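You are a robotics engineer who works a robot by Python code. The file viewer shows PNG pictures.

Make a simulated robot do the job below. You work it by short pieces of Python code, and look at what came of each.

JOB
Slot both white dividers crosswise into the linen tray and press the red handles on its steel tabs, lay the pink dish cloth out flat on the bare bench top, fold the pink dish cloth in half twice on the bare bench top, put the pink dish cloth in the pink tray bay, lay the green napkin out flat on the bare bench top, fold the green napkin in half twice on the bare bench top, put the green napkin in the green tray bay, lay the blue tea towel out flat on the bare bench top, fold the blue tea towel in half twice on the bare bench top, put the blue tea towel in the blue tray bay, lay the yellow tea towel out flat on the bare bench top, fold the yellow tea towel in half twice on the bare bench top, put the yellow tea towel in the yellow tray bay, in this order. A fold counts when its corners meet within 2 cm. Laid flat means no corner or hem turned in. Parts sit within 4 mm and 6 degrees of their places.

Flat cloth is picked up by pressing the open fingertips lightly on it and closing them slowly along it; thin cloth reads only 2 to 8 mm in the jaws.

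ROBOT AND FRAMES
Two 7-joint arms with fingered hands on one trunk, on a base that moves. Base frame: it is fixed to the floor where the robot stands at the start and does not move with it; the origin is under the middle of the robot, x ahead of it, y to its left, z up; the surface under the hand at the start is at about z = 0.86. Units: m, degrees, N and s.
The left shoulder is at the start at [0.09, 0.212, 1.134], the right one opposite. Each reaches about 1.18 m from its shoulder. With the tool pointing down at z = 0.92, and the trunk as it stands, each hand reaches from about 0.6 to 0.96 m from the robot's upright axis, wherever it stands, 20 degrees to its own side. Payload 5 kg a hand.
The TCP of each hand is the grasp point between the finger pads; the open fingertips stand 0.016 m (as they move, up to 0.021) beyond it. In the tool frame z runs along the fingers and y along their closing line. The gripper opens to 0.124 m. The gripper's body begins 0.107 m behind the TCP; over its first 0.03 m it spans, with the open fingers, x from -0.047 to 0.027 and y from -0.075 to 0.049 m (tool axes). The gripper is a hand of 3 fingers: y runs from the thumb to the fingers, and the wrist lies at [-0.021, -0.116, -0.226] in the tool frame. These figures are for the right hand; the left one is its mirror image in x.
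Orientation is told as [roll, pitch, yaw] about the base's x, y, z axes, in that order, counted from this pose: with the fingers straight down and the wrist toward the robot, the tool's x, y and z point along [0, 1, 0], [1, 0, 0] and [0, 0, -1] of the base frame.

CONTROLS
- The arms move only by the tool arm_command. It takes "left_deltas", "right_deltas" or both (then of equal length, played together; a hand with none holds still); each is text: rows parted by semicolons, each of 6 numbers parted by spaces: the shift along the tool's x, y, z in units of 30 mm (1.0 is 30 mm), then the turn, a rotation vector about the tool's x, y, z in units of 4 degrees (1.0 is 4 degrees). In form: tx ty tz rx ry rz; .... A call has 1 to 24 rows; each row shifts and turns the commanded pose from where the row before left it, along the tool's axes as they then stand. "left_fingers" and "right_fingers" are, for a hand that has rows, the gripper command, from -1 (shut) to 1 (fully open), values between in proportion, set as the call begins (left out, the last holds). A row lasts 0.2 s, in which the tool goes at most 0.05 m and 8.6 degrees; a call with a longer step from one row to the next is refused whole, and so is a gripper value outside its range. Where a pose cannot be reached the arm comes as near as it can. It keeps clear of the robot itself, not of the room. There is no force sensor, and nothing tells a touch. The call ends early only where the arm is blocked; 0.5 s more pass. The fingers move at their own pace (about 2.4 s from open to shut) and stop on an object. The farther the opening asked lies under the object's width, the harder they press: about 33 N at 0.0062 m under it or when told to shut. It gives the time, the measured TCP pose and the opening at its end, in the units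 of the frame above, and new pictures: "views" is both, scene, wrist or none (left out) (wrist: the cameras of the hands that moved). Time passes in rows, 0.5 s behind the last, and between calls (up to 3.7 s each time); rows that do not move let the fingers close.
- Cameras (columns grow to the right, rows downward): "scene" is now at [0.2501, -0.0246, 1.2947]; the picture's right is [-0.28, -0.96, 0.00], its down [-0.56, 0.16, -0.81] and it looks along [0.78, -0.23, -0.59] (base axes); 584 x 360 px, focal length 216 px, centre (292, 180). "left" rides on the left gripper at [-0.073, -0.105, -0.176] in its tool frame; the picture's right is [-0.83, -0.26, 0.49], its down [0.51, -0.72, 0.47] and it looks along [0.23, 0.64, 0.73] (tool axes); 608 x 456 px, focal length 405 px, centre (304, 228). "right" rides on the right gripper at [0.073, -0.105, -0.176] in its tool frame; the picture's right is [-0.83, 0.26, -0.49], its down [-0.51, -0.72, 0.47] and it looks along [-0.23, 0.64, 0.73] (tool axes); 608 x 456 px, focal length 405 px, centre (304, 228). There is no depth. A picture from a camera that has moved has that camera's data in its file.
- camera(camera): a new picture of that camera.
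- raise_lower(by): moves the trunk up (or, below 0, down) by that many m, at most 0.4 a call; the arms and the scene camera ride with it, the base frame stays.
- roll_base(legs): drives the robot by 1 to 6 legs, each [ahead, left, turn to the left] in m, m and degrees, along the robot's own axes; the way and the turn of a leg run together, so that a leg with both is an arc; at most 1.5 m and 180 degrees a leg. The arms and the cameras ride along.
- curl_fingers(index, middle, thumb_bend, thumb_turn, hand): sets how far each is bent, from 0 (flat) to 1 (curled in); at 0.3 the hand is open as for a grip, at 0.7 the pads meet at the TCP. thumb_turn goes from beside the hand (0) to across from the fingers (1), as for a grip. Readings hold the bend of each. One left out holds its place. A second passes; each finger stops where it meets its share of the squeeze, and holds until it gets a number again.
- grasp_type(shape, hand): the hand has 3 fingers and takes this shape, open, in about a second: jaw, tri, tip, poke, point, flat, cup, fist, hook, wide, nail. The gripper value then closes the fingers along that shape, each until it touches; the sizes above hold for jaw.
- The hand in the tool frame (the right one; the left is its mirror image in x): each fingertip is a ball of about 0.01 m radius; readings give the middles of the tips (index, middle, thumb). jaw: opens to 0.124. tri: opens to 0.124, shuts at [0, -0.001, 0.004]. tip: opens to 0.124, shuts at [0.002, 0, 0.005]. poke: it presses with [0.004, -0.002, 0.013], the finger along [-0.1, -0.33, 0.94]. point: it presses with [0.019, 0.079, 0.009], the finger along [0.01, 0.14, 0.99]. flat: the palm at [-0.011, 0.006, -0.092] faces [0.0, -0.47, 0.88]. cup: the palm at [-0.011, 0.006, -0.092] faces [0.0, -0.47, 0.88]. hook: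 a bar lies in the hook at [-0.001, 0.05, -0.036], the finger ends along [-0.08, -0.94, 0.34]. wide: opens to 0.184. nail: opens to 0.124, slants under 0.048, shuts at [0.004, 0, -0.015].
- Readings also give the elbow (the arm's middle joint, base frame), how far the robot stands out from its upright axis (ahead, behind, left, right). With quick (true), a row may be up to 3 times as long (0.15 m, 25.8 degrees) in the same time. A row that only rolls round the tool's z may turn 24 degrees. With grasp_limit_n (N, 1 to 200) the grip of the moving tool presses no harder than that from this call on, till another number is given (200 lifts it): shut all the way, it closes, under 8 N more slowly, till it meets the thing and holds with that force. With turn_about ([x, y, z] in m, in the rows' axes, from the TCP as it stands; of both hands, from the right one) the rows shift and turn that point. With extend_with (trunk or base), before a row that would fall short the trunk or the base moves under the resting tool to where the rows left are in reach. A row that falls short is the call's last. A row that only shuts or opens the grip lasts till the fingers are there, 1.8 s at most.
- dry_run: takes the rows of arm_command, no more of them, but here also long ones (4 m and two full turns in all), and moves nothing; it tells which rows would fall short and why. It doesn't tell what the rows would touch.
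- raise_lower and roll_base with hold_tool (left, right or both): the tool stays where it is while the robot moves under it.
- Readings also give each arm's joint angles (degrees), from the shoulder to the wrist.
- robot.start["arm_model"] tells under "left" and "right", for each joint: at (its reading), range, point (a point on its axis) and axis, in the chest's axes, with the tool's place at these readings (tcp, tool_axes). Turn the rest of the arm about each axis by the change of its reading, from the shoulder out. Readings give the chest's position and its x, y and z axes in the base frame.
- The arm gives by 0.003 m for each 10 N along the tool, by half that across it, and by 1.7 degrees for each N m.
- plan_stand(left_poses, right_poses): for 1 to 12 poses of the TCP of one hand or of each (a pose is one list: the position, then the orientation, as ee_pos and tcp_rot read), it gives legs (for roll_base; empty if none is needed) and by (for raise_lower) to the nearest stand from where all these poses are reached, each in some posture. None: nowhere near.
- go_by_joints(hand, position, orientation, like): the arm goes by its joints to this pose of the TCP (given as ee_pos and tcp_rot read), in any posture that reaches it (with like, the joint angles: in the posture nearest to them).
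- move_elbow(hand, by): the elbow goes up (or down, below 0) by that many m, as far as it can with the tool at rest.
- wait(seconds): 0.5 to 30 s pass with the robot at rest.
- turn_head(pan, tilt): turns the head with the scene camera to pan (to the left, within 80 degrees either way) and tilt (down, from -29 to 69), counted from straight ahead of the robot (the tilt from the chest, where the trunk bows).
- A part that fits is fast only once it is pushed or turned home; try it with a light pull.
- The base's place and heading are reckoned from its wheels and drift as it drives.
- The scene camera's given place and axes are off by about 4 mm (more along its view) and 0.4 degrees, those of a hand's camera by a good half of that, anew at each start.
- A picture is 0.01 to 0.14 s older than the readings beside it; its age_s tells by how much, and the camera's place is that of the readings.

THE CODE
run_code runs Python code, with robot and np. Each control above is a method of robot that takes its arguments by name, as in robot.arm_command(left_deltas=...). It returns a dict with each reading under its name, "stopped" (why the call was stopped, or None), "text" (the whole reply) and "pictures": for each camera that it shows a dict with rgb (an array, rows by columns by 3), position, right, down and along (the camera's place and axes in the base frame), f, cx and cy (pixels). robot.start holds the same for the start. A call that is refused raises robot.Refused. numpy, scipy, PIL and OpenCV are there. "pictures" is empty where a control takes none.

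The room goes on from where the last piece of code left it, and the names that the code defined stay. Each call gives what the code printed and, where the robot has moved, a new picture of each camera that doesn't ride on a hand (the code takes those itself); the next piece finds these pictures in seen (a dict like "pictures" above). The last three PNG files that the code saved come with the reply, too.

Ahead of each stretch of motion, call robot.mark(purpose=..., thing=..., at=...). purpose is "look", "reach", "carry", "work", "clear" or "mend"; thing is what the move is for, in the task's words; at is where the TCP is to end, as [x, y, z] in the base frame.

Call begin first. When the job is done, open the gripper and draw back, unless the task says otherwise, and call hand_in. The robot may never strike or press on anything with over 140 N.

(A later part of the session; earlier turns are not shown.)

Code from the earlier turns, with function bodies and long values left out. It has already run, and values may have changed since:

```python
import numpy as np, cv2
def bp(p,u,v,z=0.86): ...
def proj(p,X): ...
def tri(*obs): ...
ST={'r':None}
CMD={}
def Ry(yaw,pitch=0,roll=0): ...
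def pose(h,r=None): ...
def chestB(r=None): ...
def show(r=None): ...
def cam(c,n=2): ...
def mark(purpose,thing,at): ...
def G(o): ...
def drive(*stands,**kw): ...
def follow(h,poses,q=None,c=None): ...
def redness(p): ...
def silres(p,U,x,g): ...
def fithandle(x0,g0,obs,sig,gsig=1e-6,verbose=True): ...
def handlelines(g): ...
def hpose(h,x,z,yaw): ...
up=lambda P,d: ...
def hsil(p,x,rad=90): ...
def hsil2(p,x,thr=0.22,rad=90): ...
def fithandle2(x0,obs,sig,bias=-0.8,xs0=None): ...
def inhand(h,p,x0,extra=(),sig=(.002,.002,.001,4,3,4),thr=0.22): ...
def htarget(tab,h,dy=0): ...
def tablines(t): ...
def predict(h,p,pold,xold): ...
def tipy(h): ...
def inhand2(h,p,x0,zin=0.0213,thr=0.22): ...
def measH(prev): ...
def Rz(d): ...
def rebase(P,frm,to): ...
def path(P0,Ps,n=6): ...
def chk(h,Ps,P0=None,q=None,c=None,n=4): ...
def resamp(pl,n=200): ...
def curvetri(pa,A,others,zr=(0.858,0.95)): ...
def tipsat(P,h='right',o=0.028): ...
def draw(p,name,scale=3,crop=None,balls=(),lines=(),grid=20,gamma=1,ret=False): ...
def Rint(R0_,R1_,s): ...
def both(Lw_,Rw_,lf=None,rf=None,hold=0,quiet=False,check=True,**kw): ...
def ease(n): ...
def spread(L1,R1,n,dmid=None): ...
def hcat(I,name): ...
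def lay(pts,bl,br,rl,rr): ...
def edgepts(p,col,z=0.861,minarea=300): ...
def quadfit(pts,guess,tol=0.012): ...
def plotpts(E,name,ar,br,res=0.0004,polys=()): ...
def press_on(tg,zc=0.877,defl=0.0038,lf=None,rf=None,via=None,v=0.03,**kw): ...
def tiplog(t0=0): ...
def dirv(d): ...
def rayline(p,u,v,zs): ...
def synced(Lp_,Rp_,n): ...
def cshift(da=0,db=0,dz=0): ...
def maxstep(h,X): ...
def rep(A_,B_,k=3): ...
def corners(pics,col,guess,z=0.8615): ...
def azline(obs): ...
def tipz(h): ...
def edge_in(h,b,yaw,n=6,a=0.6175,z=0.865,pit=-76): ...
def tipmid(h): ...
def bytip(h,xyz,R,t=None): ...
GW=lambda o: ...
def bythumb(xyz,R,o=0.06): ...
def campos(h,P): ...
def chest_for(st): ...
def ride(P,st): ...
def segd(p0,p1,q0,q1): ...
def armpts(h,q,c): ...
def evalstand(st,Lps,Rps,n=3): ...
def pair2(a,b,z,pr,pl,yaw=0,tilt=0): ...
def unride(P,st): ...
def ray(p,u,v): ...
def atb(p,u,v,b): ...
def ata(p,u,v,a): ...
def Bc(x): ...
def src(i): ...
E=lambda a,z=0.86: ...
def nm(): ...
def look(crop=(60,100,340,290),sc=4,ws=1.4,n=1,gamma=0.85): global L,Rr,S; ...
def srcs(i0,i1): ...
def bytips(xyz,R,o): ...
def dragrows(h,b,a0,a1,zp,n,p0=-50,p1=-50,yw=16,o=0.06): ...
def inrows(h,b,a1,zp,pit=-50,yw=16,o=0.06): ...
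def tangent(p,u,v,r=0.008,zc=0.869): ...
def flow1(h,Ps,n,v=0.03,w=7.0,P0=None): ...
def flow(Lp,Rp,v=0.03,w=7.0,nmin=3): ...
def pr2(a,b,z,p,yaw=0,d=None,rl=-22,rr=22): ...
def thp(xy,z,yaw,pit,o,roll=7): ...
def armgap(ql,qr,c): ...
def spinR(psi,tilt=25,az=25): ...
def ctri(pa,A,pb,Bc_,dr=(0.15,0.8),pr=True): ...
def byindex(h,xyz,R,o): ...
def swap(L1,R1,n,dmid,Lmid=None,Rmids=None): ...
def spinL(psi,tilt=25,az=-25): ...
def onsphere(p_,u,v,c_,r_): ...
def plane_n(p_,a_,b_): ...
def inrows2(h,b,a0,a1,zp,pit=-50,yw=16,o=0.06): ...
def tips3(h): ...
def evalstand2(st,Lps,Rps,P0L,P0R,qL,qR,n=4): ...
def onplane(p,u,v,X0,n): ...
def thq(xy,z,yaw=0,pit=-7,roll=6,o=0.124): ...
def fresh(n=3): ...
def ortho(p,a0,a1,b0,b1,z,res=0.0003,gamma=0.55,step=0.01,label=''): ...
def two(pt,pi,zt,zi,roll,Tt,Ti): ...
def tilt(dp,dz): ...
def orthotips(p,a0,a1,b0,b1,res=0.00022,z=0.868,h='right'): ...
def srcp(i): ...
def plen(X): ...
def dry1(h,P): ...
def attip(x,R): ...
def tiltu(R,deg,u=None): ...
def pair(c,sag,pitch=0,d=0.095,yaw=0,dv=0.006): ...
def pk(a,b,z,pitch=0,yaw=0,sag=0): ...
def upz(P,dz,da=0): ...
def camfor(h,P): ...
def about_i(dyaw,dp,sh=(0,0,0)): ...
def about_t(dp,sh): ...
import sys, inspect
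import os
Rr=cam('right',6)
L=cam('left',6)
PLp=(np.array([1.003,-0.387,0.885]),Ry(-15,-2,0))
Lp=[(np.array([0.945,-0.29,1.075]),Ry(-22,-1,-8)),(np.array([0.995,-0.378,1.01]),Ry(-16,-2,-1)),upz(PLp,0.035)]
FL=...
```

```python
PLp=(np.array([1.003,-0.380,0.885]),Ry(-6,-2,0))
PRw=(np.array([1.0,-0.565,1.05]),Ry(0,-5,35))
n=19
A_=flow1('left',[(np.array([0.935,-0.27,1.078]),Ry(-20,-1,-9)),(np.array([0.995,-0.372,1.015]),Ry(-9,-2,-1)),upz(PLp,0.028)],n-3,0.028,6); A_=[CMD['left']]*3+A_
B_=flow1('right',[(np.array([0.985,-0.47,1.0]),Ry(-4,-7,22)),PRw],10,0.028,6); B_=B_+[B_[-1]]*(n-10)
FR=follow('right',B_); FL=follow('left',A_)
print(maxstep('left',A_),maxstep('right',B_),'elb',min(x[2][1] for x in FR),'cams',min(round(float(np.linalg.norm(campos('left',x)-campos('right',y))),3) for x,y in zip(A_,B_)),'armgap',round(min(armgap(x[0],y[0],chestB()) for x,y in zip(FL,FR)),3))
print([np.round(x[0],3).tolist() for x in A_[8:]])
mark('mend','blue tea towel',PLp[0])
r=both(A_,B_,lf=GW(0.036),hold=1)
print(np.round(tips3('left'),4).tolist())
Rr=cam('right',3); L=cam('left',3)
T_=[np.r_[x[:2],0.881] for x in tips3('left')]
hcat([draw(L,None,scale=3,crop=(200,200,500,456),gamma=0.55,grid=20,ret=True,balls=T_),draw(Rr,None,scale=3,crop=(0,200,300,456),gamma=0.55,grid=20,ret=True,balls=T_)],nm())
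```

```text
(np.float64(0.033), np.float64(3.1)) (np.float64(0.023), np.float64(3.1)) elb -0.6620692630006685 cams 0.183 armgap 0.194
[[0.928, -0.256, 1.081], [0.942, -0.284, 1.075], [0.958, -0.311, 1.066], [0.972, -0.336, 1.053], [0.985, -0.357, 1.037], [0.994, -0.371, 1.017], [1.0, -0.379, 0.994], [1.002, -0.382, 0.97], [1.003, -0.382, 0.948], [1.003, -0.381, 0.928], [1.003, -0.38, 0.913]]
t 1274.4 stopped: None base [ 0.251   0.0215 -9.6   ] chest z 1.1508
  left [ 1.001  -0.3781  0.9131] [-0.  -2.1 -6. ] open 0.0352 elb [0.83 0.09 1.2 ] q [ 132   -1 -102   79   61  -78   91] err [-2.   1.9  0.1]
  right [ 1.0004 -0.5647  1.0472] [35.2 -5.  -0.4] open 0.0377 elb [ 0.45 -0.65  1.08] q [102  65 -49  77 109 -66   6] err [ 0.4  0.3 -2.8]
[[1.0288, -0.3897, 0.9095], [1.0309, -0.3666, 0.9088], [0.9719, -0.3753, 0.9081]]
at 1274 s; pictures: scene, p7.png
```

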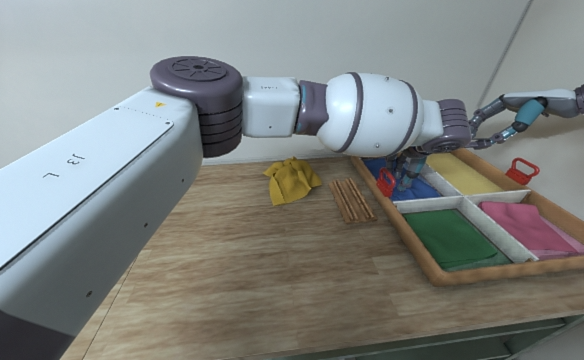

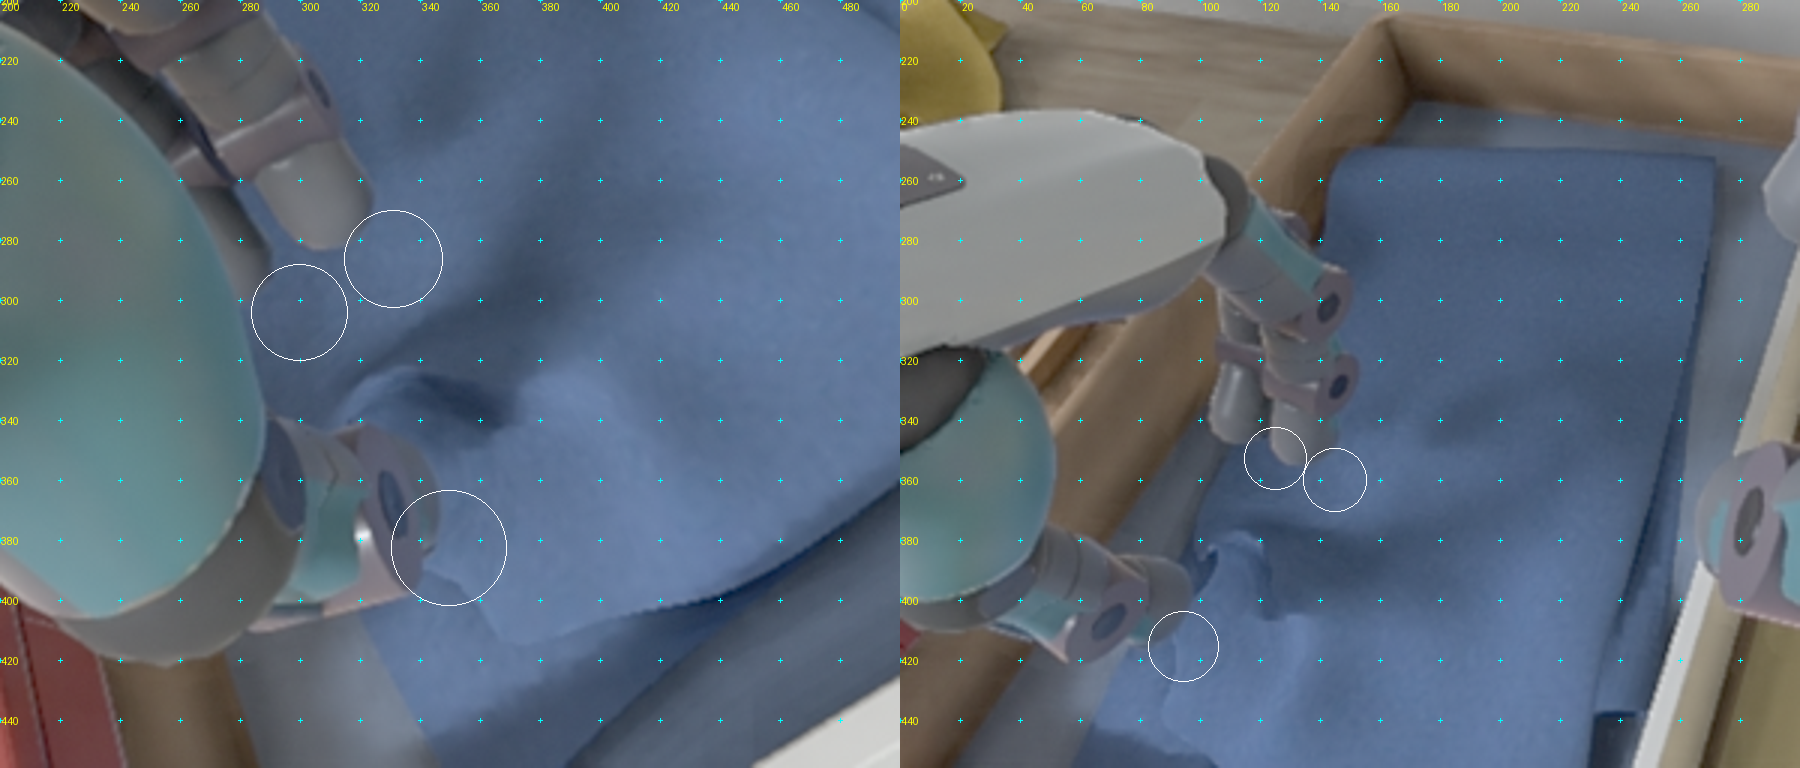

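```python
p0=np.array([1.006,-0.384,0.8845]); Rq=PLp[1]
mark('mend','blue tea towel',p0)
both([(p0+[-0.001,0.001,0.016],Rq),(p0+[0,0,0.005],Rq),(p0,Rq),(p0,Rq)],None,quiet=True); print(np.round(tips3('left'),4).tolist(),np.round((pose('left')[0]-CMD['left'][0])*1000,1))
both([(p0+[da,0,dz],Rq) for da,dz in [(0,0),(0.001,0),(0.001,0),(0.001,0.001),(0.001,0.002),(0.001,0.003),(0.001,0.003)]],None,lf=-1,grasp_limit_n=12,quiet=True); print(ST['r']['left_opening'],ST['r']['left_bend'])
p1=CMD['left'][0]
both([(p1+np.array(x),Rq) for x in ([0,0,0.006],[0,-0.002,0.018],[0,-0.006,0.035],[0,-0.012,0.052],[0,-0.016,0.062])],None,hold=1,grasp_limit_n=15)
Rr=cam('right',3); L=cam('left',3); S=cam('scene',3)
hcat([draw(L,None,scale=3,crop=(230,200,560,456),gamma=0.55,grid=20,ret=True),draw(Rr,None,scale=3,crop=(0,200,300,456),gamma=0.55,grid=20,ret=True)],nm())
draw(S,nm(),scale=10,crop=(355,130,455,210),gamma=0.6,grid=10)
```

```text
[[1.0337, -0.3943, 0.883], [1.0359, -0.3712, 0.8823], [0.9779, -0.3794, 0.882]] [-0.1  1.3  2.2]
0.0 [0.67, 0.7, 0.7, 1.0]
t 1279.5 stopped: None base [ 0.2509  0.0215 -9.6   ] chest z 1.1463
  left [ 1.0052 -0.3978  0.9491] [ 0.2 -2.  -6.2] open 0.0 elb [0.83 0.08 1.18] q [129  -3 -93  75  57 -84  84] err [-1.8  2.2 -0.4]
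  right [ 1.0012 -0.5662  1.0482] [35.1 -5.1 -0.4] open 0.0377 elb [ 0.45 -0.65  1.08] q [103  65 -49  77 108 -66   6] err [ 1.2 -1.2 -1.8]
at 1283 s; pictures: scene, p8.png, p9.png
```

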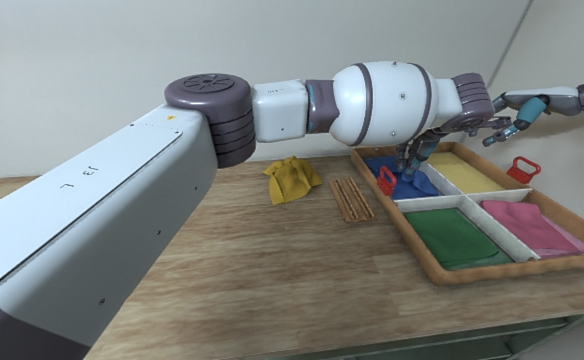

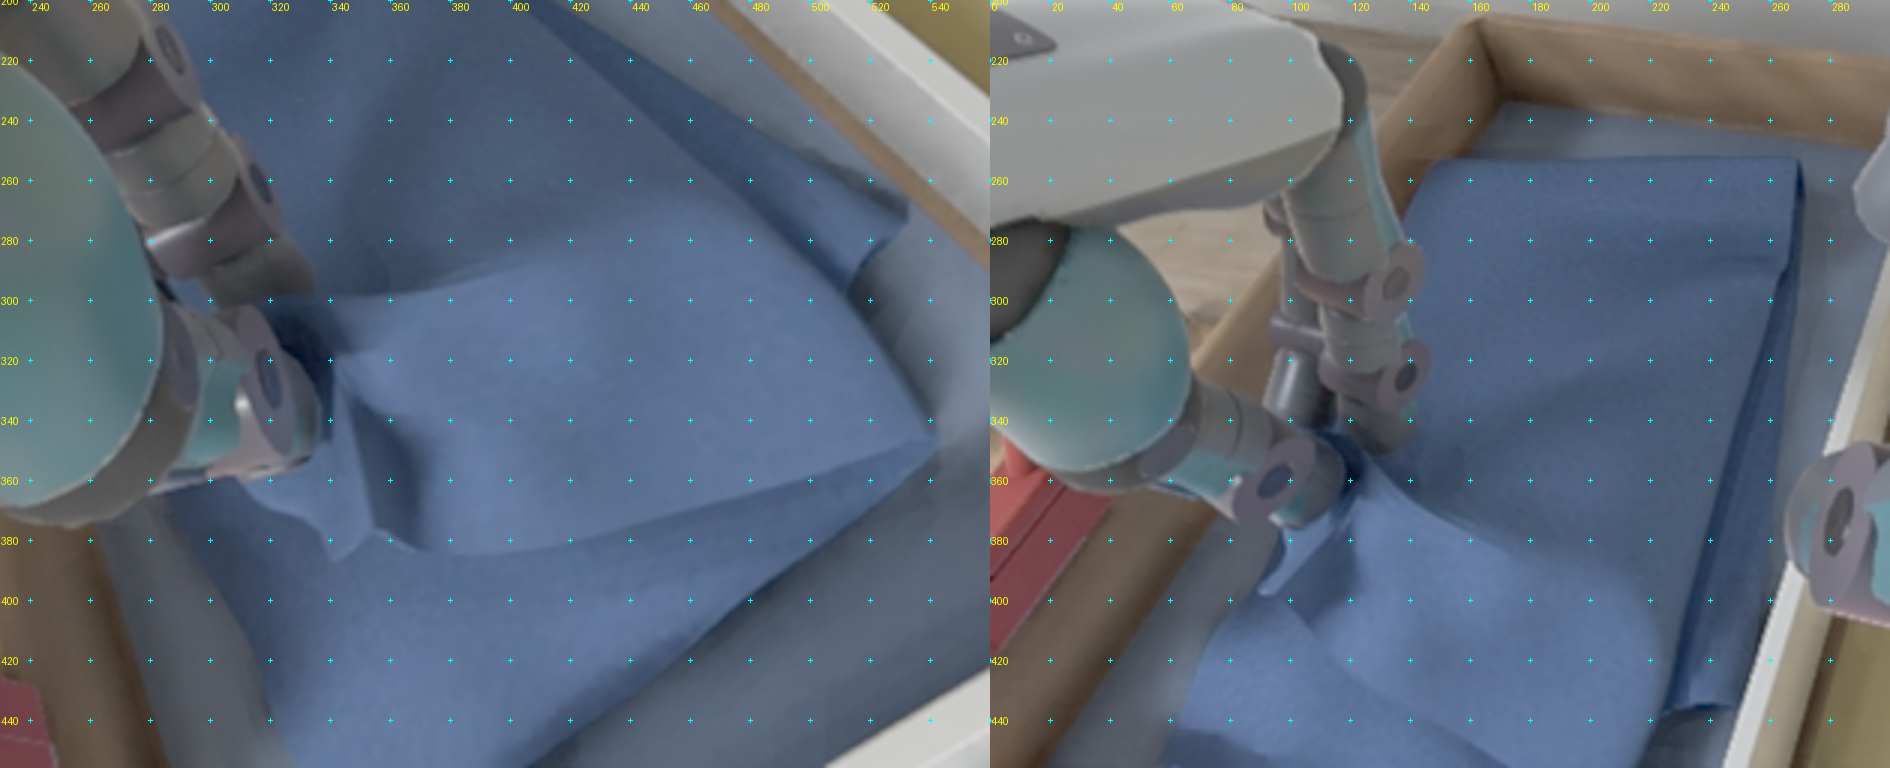

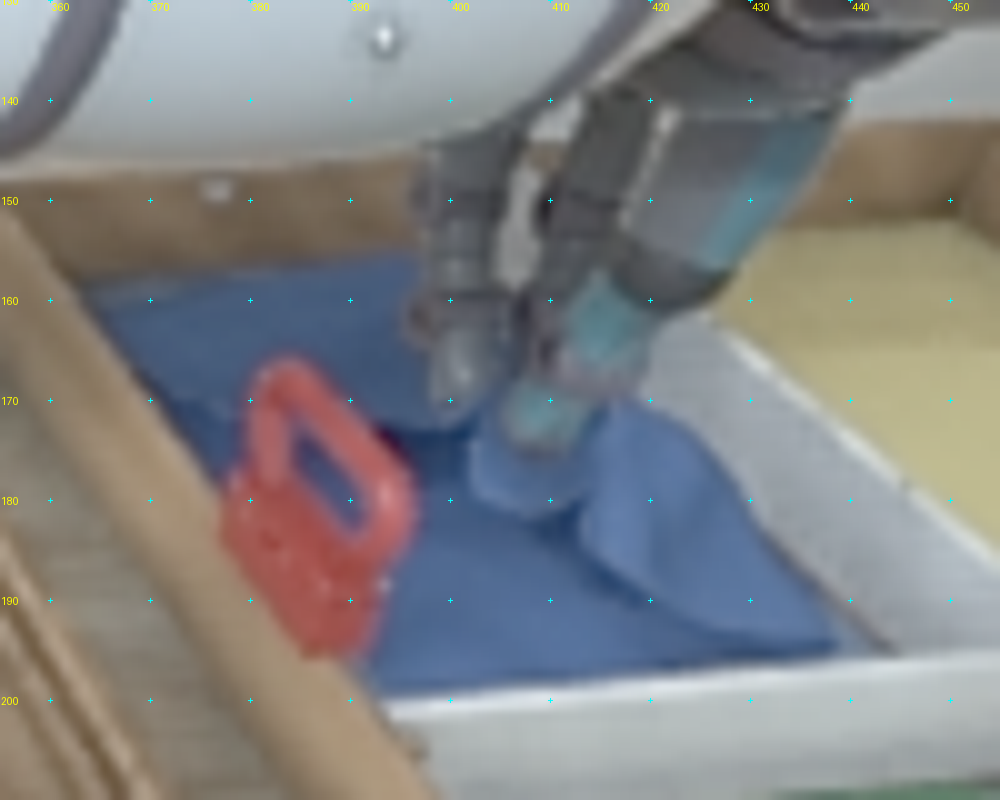

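```python
Lp=[(np.array([1.018,-0.412,1.10]),Ry(-12,-7,0)),(np.array([0.98,-0.415,1.27]),Ry(-20,-17,0)),(np.array([0.932,-0.412,1.42]),Ry(-26,-27,0)),(np.array([0.905,-0.405,1.52]),Ry(-30,-33,0))]
Rp=[(np.array([0.99,-0.58,1.07]),Ry(0,-5,38)),(np.array([0.95,-0.57,1.10]),Ry(0,-5,40))]
A_,B_=flow(Lp,Rp,v=0.034,w=6)
FR=follow('right',B_); FL=follow('left',A_)
print(len(A_),maxstep('left',A_),'elb',min(x[2][1] for x in FR),'cams',min(round(float(np.linalg.norm(campos('left',x)-campos('right',y))),3) for x,y in zip(A_,B_)),'armgap',round(min(armgap(x[0],y[0],chestB()) for x,y in zip(FL,FR)),3),np.round(B_[-1][0]+B_[-1][1]@np.array([-0.021,-0.116,-0.226]),3))
mark('mend','blue tea towel',Lp[-1][0])
r=both(A_,B_,hold=2)
look(crop=(300,0,584,260),sc=4,ws=1.3,n=1,gamma=0.7)
```

```text
21 (np.float64(0.035), np.float64(2.6)) elb -0.6655617401939875 cams 0.162 armgap 0.167 [ 0.821 -0.731  1.249]
t 1288.9 stopped: None base [ 0.251   0.0215 -9.6   ] chest z 1.1458
  left [ 0.9028 -0.4055  1.5178] [ -0.2 -32.9 -29.9] open 0.0 elb [0.74 0.11 1.43] q [162  -1 -71  71  63 -79  57] err [-2.2 -0.5 -2.2]
  right [ 0.9508 -0.5699  1.098 ] [39.7 -5.2  0. ] open 0.0377 elb [ 0.41 -0.67  1.09] q [102  70 -45  81 115 -69   8] err [ 0.8  0.1 -2. ]
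at 1290 s; pictures: scene, p10.png, p11.png
```

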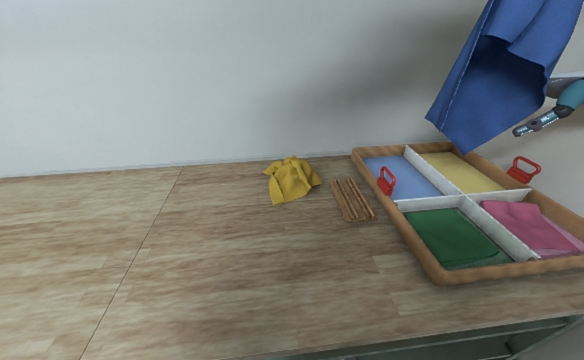

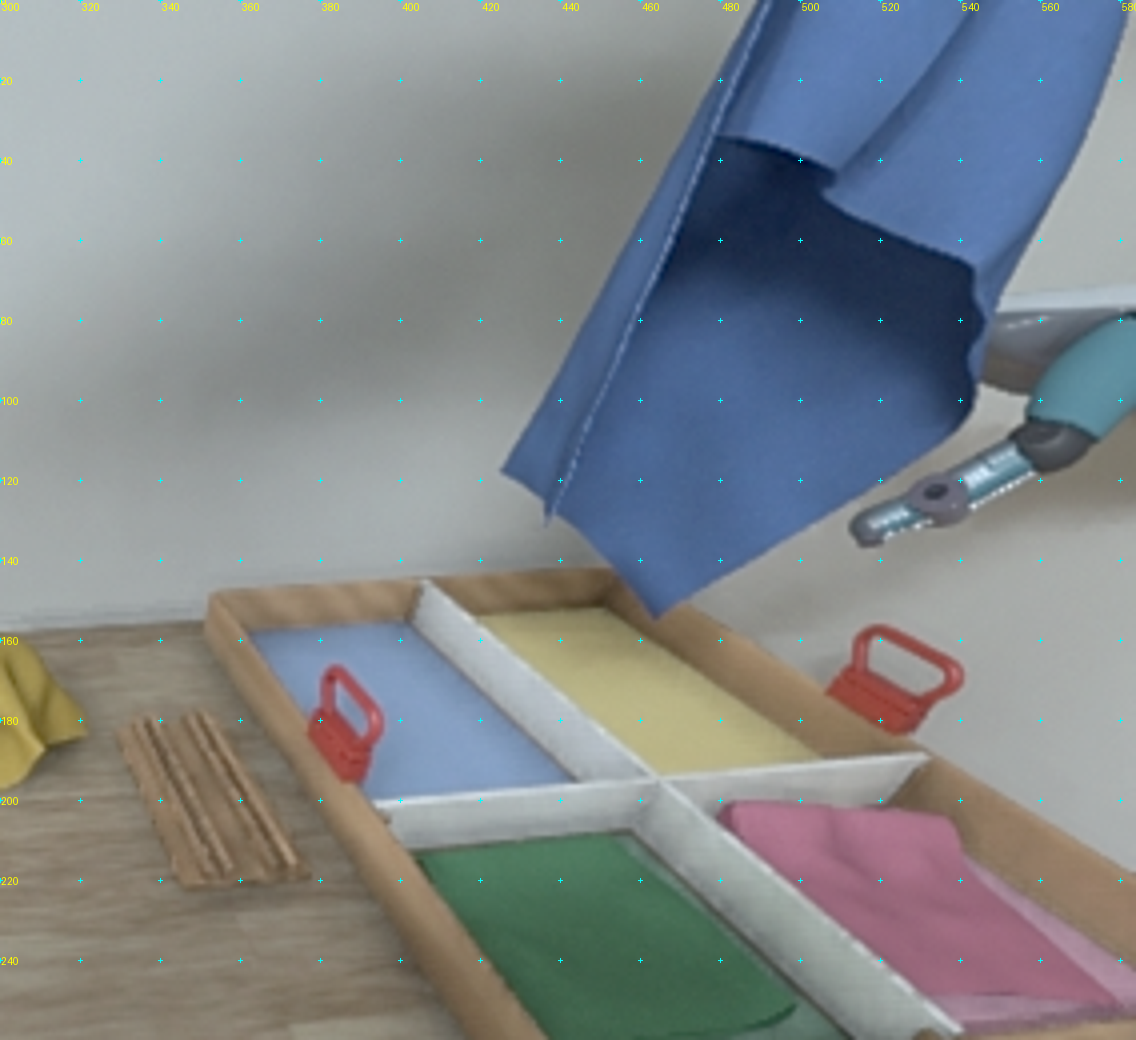

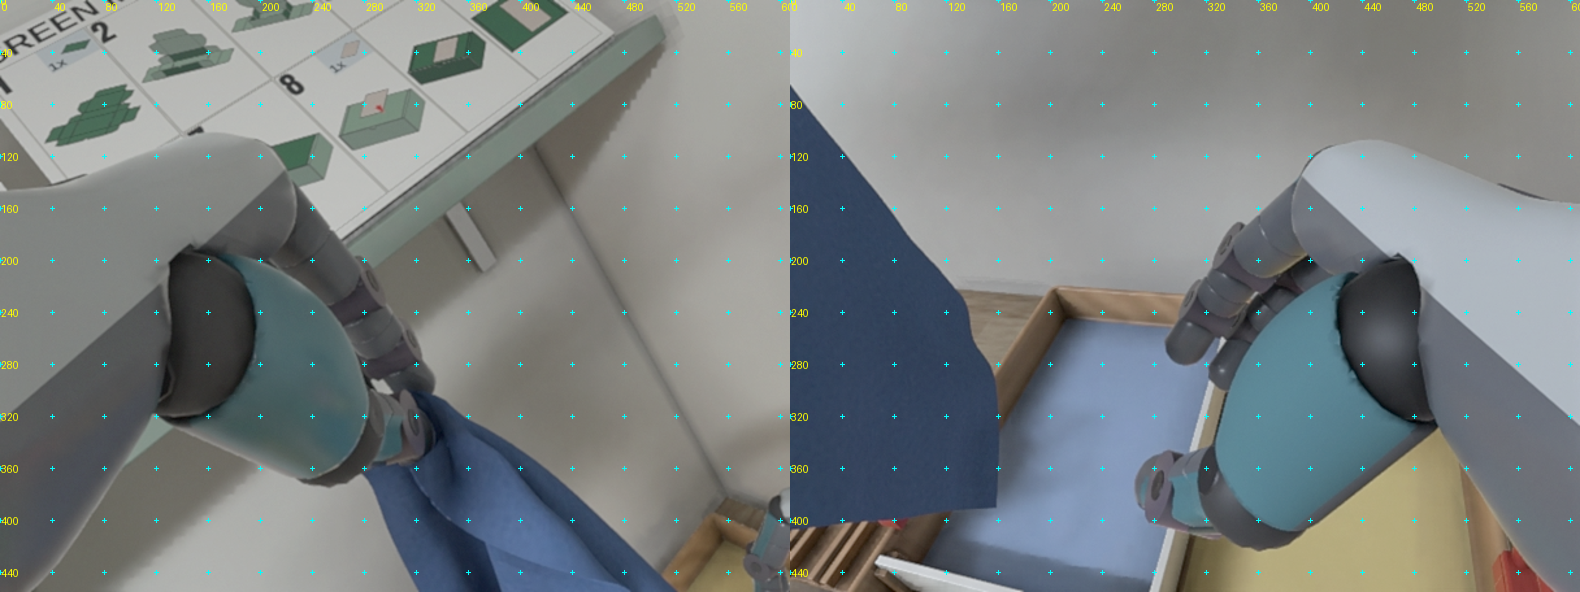

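```python
S_h1,R_h1=S,Rr
pin1=np.mean(tipz('left'),0)
mark('mend','blue tea towel',[0.69,0.113,1.52])
r=drive((-0.02,0.42,0))
S=cam('scene',2); Rr=cam('right',2); show()
draw(S,nm(),scale=4,crop=(300,0,584,240),gamma=0.6,grid=20)
draw(Rr,nm(),scale=1.6,gamma=0.6,grid=40)
for a_,b_,z_ in ((0.585,0.44,1.355),(0.58,0.44,1.38),(0.56,0.42,1.40),(0.60,0.36,1.38),(0.56,0.36,1.42)):
    for psi,pit,rl in ((-150,-8,6),(-166,-7,7),(-175,0,10)):
        Ps=[(np.array([0.66,0.30,1.46]),Ry(-70,-20,3)),(np.array([0.62,0.42,1.41]),Ry(-120,-12,5)),(np.array([a_,b_,z_]),Ry(psi,pit,rl))]
        oL=follow('left',path(CMD['left'],Ps,6))
        print((a_,b_,z_),psi,round(float(max(x[1] for x in oL)),3),round(float(oL[-1][1]),3),np.round(oL[-1][0]).astype(int).tolist())
```

```text
t 1295.2 stopped: None base [-0.0099  0.4161  0.7   ] chest z 1.146
  left [0.7025 0.1149 1.5196] [  0.1 -32.9 -19.9] open 0.0 elb [0.45 0.59 1.44] q [162  -1 -71  71  63 -79  57] err [0. 0. 0.]
  right [ 0.78   -0.039   1.0993] [39.8 -5.1 10.4] open 0.0377 elb [ 0.27 -0.23  1.09] q [102  70 -45  81 115 -69   8] err [0. 0. 0.]
t 1295.2 stopped: None base [-0.0099  0.4161  0.7   ] chest z 1.146
  left [0.7025 0.1149 1.5196] [  0.1 -32.9 -19.9] open 0.0 elb [0.45 0.59 1.44] q [162  -1 -71  71  63 -79  57] err [0. 0. 0.]
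  right [ 0.78   -0.039   1.0993] [39.8 -5.1 10.4] open 0.0377 elb [ 0.27 -0.23  1.09] q [102  70 -45  81 115 -69   8] err [0. 0. 0.]
(0.585, 0.44, 1.355) -150 0.0 0.0 [138, 21, -55, 75, 145, -114, -63]
(0.585, 0.44, 1.355) -166 0.007 0.007 [156, 23, -87, 72, 164, -114, -93]
(0.585, 0.44, 1.355) -175 0.006 0.006 [164, 23, -97, 74, 164, -114, -109]
(0.58, 0.44, 1.38) -150 0.0 0.0 [142, 21, -58, 72, 148, -114, -64]
(0.58, 0.44, 1.38) -166 0.015 0.015 [156, 23, -85, 72, 164, -114, -90]
(0.58, 0.44, 1.38) -175 0.016 0.016 [164, 23, -95, 73, 164, -114, -107]
(0.56, 0.42, 1.4) -150 0.0 0.0 [141, 18, -53, 73, 147, -114, -59]
(0.56, 0.42, 1.4) -166 0.013 0.013 [156, 21, -80, 71, 164, -114, -86]
(0.56, 0.42, 1.4) -175 0.016 0.016 [163, 21, -89, 73, 164, -114, -102]
(0.6, 0.36, 1.38) -150 0.0 0.0 [141, 11, -55, 65, 142, -114, -64]
(0.6, 0.36, 1.38) -166 0.011 0.011 [157, 13, -87, 62, 164, -114, -92]
(0.6, 0.36, 1.38) -175 0.013 0.013 [163, 13, -94, 64, 164, -114, -107]
(0.56, 0.36, 1.42) -150 0.0 0.0 [143, 10, -51, 67, 143, -114, -57]
(0.56, 0.36, 1.42) -166 0.012 0.012 [157, 14, -79, 64, 164, -114, -84]
(0.56, 0.36, 1.42) -175 0.017 0.017 [163, 15, -87, 67, 164, -114, -99]
at 1297 s; pictures: scene, p12.png, p13.png
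```

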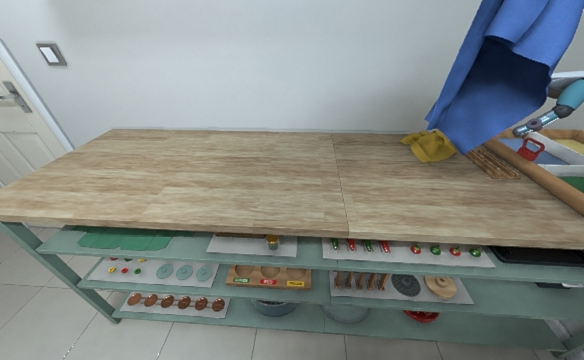

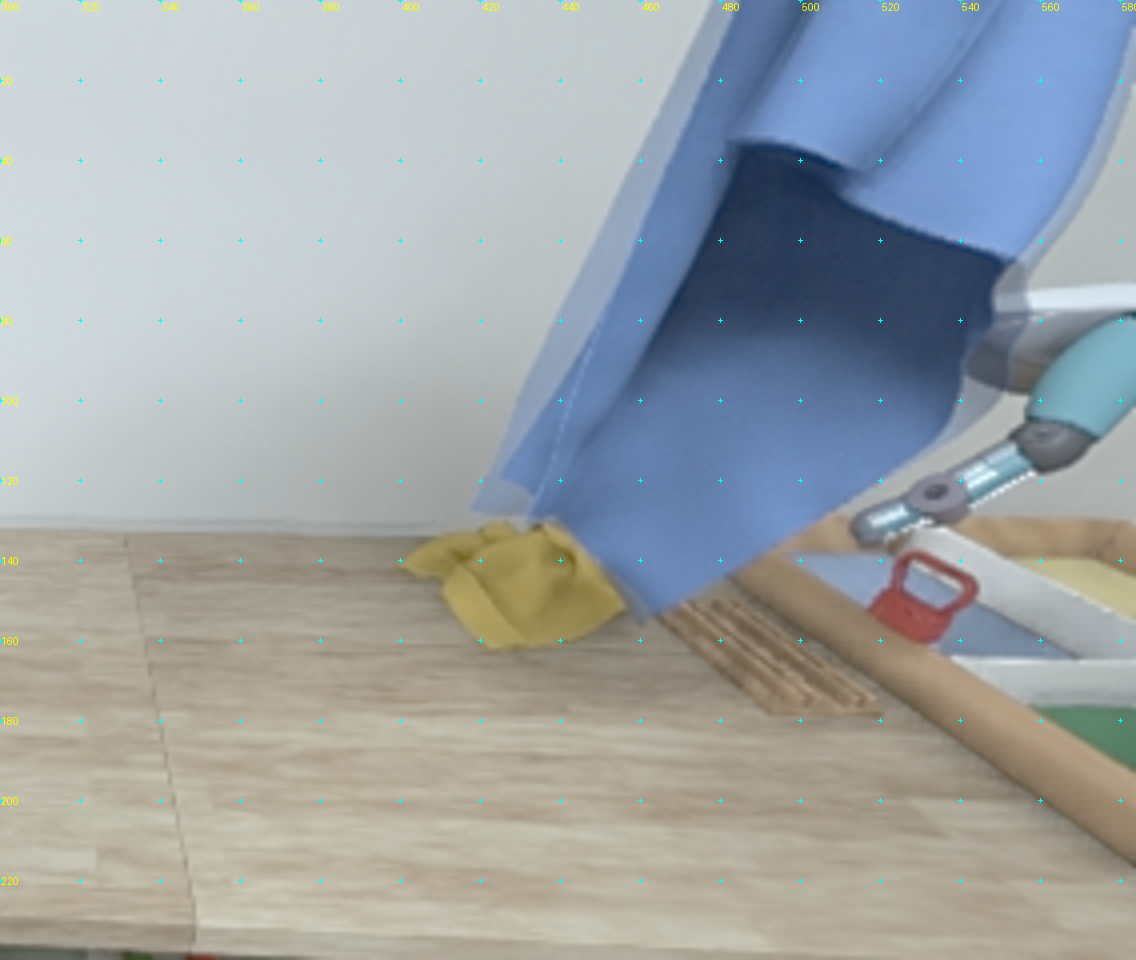

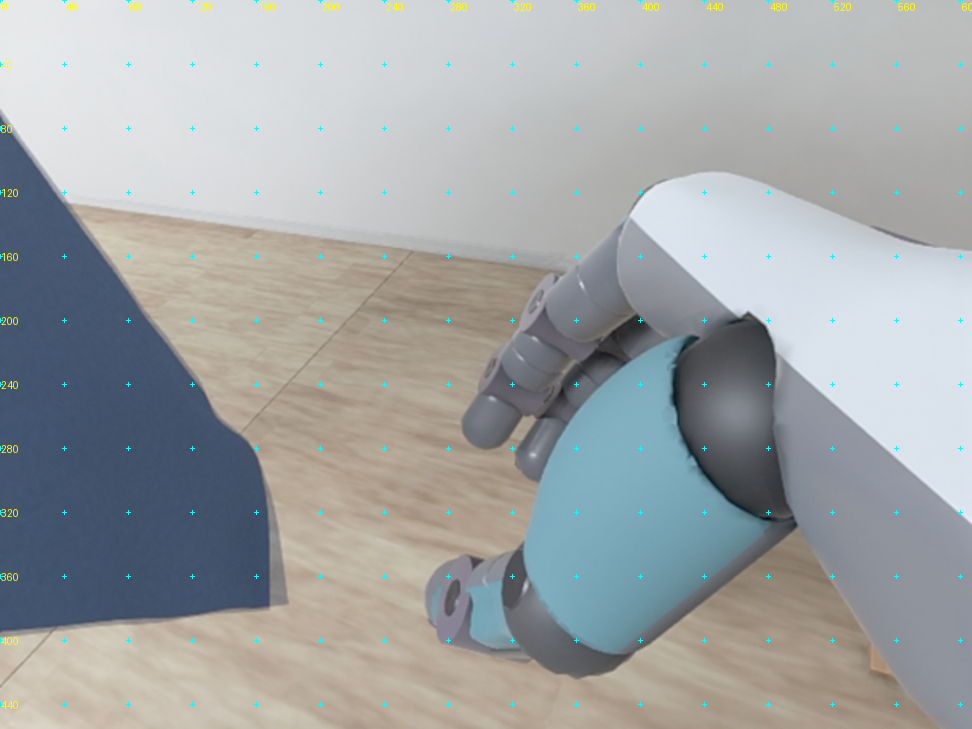

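```python
S=cam('scene',1); Rr=cam('right',1)
pin=np.mean(tipz('left'),0); print(np.round(pin,3))
hcat([draw(S,None,scale=4,crop=(380,0,584,200),gamma=0.6,grid=20,ret=True),draw(Rr,None,scale=1.75,crop=(0,0,420,456),gamma=0.5,grid=40,ret=True)],nm())
for nm_,uv in (('l3',(464,154)),('l4',(437,131)),('rt',(543,103))):
    d=ray(S_h1,*uv)
    print(nm_,[(np.round(S_h1['position']+t*d-pin1,3).tolist(),round(float(np.linalg.norm(S_h1['position']+t*d-pin1)),3),np.round(proj(R_h1,S_h1['position']+t*d)).astype(int).tolist()) for t in (0.48,0.54,0.60,0.66)])
for C in ((0.66,0.40,1.02),(0.70,0.38,1.04),(0.70,0.45,1.04)):
    for yw in (-20,-40):
        out=[]
        for rho in (100,115,130,140):
            P=(np.array(C),Ry(yw,0,rho)); o_=follow('right',path(CMD['right'],[P],12))
            out.append((rho,round(float(max(x[1] for x in o_)),3),np.round(o_[-1][0]).astype(int).tolist(),np.round(o_[-1][2],2).tolist(),np.round(P[0]+P[1]@np.array([-0.021,-0.116,-0.226]),2).tolist()))
        print(C,yw); [print('   ',x) for x in out]
```

```text
[0.708 0.116 1.516]
l3 [([-0.105, 0.069, -0.402], 0.421, [-333, 494]), ([-0.068, 0.029, -0.425], 0.432, [-131, 447]), ([-0.03, -0.012, -0.449], 0.45, [19, 412]), ([0.007, -0.052, -0.472], 0.475, [134, 385])]
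l4 [([-0.062, 0.1, -0.377], 0.395, [-300, 357]), ([-0.019, 0.063, -0.397], 0.402, [-123, 320]), ([0.024, 0.027, -0.417], 0.419, [10, 293]), ([0.067, -0.01, -0.437], 0.442, [112, 271])]
rt [([-0.129, 0.014, -0.31], 0.336, [-921, 559]), ([-0.094, -0.034, -0.322], 0.337, [-442, 454]), ([-0.059, -0.081, -0.334], 0.349, [-118, 382]), ([-0.025, -0.129, -0.346], 0.37, [116, 330])]
(0.66, 0.4, 1.02) -20
    (100, 0.0, [46, 31, -23, 133, 12, -29, 120], [0.2, -0.03, 0.73], [0.48, 0.23, 0.96])
    (115, 0.0, [58, 45, -47, 128, 125, 30, 21], [0.25, -0.11, 0.82], [0.48, 0.26, 0.91])
    (130, 0.0, [36, 11, -18, 122, 143, -1, -13], [0.13, 0.13, 0.66], [0.5, 0.29, 0.86])
    (140, 0.0, [34, 0, -14, 118, 154, -11, -25], [0.11, 0.22, 0.66], [0.51, 0.32, 0.83])
(0.66, 0.4, 1.02) -40
    (100, 0.0, [45, 24, -31, 137, -26, -48, 139], [0.2, 0.03, 0.7], [0.43, 0.31, 0.96])
    (115, 0.0, [98, 46, -97, 131, 128, 81, 26], [0.4, -0.11, 0.98], [0.45, 0.32, 0.91])
    (130, 0.0, [31, -4, -17, 124, 88, 8, 18], [0.09, 0.25, 0.66], [0.47, 0.35, 0.86])
    (140, 0.0, [28, -22, -7, 118, 140, -16, -37], [0.07, 0.39, 0.69], [0.49, 0.38, 0.83])
(0.7, 0.38, 1.04) -20
    (100, 0.0, [51, 33, -23, 129, 17, -28, 121], [0.23, -0.04, 0.76], [0.52, 0.21, 0.98])
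    (115, 0.0, [64, 47, -48, 124, 127, 28, 25], [0.27, -0.12, 0.85], [0.52, 0.24, 0.93])
    (130, 0.0, [42, 14, -18, 119, 142, 1, -7], [0.18, 0.1, 0.68], [0.54, 0.27, 0.88])
    (140, 0.0, [39, 2, -13, 115, 152, -9, -20], [0.16, 0.2, 0.66], [0.55, 0.3, 0.85])
(0.7, 0.38, 1.04) -40
    (100, 0.0, [49, 25, -28, 134, -19, -47, 138], [0.23, 0.02, 0.72], [0.47, 0.29, 0.98])
    (115, 0.0, [109, 47, -104, 128, 133, 80, 33], [0.42, -0.12, 1.04], [0.49, 0.3, 0.93])
    (130, 0.0, [41, 9, -23, 121, 102, 21, 15], [0.17, 0.14, 0.67], [0.51, 0.33, 0.88])
    (140, 0.0, [34, -22, -4, 116, 132, -13, -27], [0.12, 0.39, 0.69], [0.53, 0.36, 0.85])
(0.7, 0.45, 1.04) -20
    (100, 0.0, [55, 27, -29, 128, 7, -33, 124], [0.26, 0.01, 0.74], [0.52, 0.28, 0.98])
    (115, 0.0, [94, 47, -85, 123, 126, 51, 37], [0.39, -0.11, 0.96], [0.52, 0.31, 0.93])
    (130, 0.0, [44, 9, -23, 117, 121, 4, 7], [0.19, 0.15, 0.67], [0.54, 0.34, 0.88])
    (140, 0.0, [39, -7, -15, 113, 138, -10, -15], [0.16, 0.27, 0.67], [0.55, 0.37, 0.85])
(0.7, 0.45, 1.04) -40
    (100, 0.0, [53, 18, -35, 131, -26, -51, 137], [0.26, 0.08, 0.71], [0.47, 0.36, 0.98])
    (115, 0.0, [37, -7, -19, 125, -19, -21, 115], [0.14, 0.28, 0.66], [0.49, 0.37, 0.93])
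    (130, 0.0, [66, 28, -59, 118, 107, 59, 25], [0.33, 0.01, 0.78], [0.51, 0.4, 0.88])
    (140, 0.0, [34, -22, -11, 112, 161, -13, -60], [0.12, 0.4, 0.7], [0.53, 0.43, 0.85])
at 1298 s; pictures: p14.png
```

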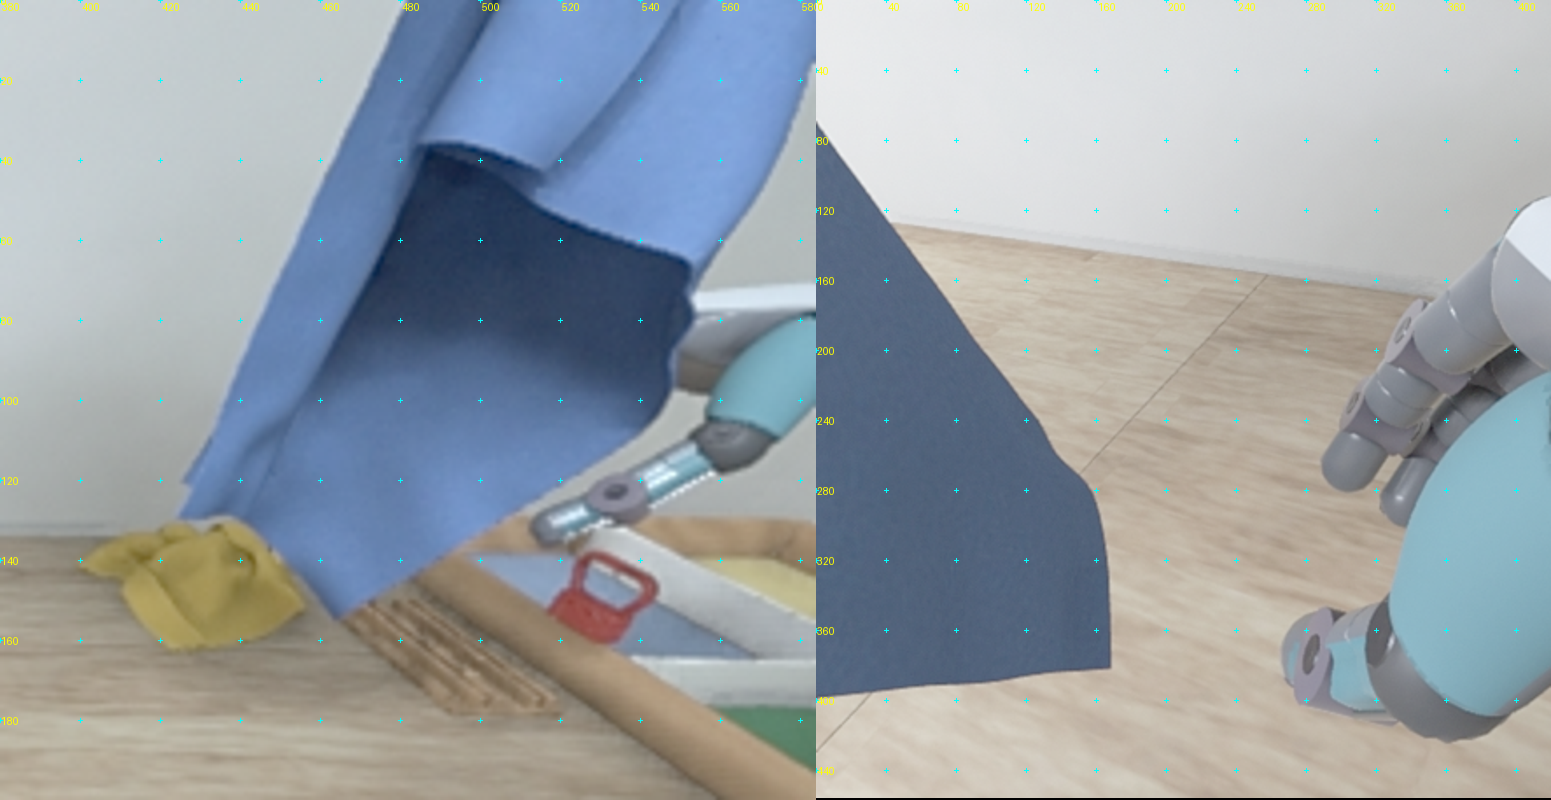

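```python
S=cam('scene',2); Rr=cam('right',1); L=cam('left',2)
hcat([draw(S,None,scale=7.5,crop=(412,0,530,160),gamma=0.8,grid=10,ret=True),draw(L,None,scale=3.5,crop=(260,270,560,456),gamma=0.55,grid=20,ret=True)],nm())
print(tri((S,465,154),(Rr,168,381)))
```

```text
(array([0.7386, 0.0521, 1.035 ]), [array([0.1, 0.1]), array([-0.1, -0.3])])
at 1298 s; pictures: p15.png
```

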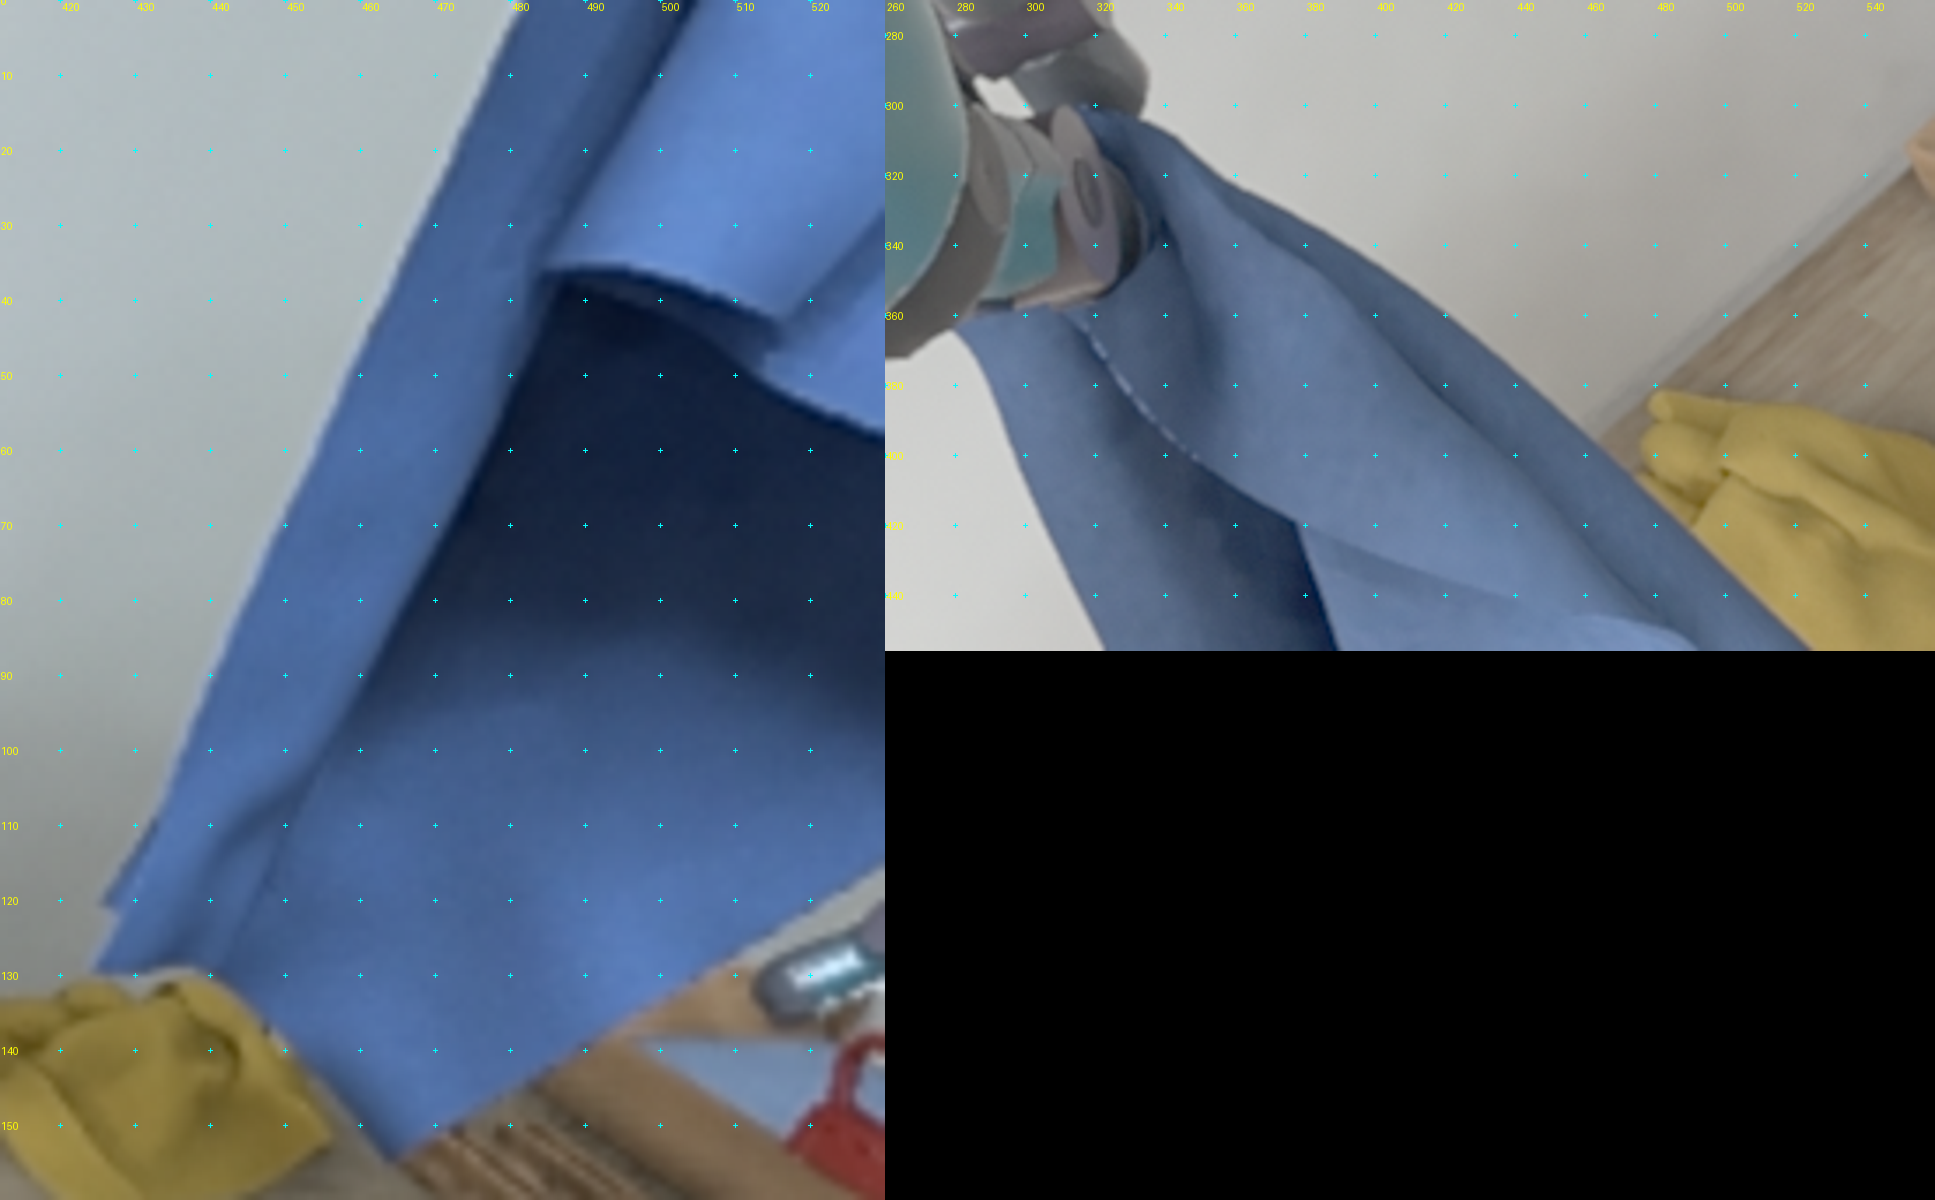

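```python
Lp=[(np.array([0.675,0.30,1.48]),Ry(-60,-24,2)),(np.array([0.635,0.44,1.425]),Ry(-110,-14,5)),(np.array([0.60,0.49,1.39]),Ry(-150,-9,6))]
Rp=[(np.array([0.775,0.08,1.07]),Ry(17,-4,52)),(np.array([0.76,0.22,1.02]),Ry(26,-3,68)),(np.array([0.735,0.315,0.995]),Ry(34,-2,78))]
A,B=flow(Lp,Rp,v=0.03,w=6.6); print(len(A)); rep(A,B,8)
FL=follow('left',A); FR=follow('right',B); print('armgap',round(min(armgap(x[0],y[0],chestB()) for x,y in zip(FL,FR)),3),[round(float(np.linalg.norm((x[0]-y[0])[:2])),2) for x,y in zip(A,B)][::3])
mark('mend','blue tea towel',Lp[-1][0])
r=both(A,B,rf=G(0.036),hold=3)
```

```text
25
left step (np.float64(0.026), np.float64(6.6)) [[161, 2, -70, 74, 64, -78, 55], [146, 21, -54, 83, 96, -74, 11], [137, 22, -43, 72, 127, -104, -37], [153, 27, -79, 68, 160, -114, -77], [153, 27, -79, 68, 160, -114, -77]] e 0.0001
right step (np.float64(0.019), np.float64(2.4)) [[101, 69, -45, 81, 115, -69, 9], [96, 65, -45, 86, 123, -64, 11], [89, 55, -45, 88, 132, -60, 10], [86, 47, -46, 88, 137, -60, 10], [86, 47, -46, 88, 137, -60, 10]] e 0.0002
armgap 0.423 [0.18, 0.2, 0.23, 0.25, 0.27, 0.27, 0.25, 0.23, 0.22]
t 1304.9 stopped: None base [-0.01    0.4161  0.7   ] chest z 1.1465
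  left [0.6003 0.4899 1.3899] [   5.7   -9.1 -149.8] open 0.0 elb [0.46 0.82 1.35] q [ 151   27  -76   68  159 -115  -76] err [ 0.3 -0.1 -0.1]
  right [0.7345 0.3143 0.9966] [78. -2. 34.] open 0.0338 elb [ 0.37 -0.12  0.94] q [ 86  47 -46  88 137 -60  10] err [-0.5 -0.7  1.6]
at 1305 s; pictures: scene
```

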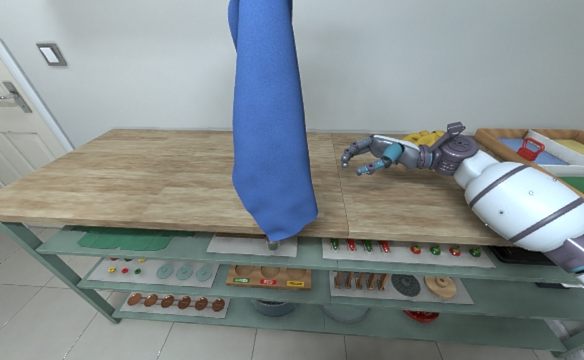

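```python
S=cam('scene',1); Rr=cam('right',1); L=cam('left',1)
hcat([draw(S,None,scale=3.5,crop=(200,0,400,260),gamma=0.6,grid=20,ret=True),draw(Rr,None,scale=2,crop=(0,0,450,456),gamma=0.5,grid=40,ret=True)],nm())
draw(L,nm(),scale=1.8,gamma=0.5,grid=40)
```

```text
at 1309 s; pictures: p16.png, p17.png
```

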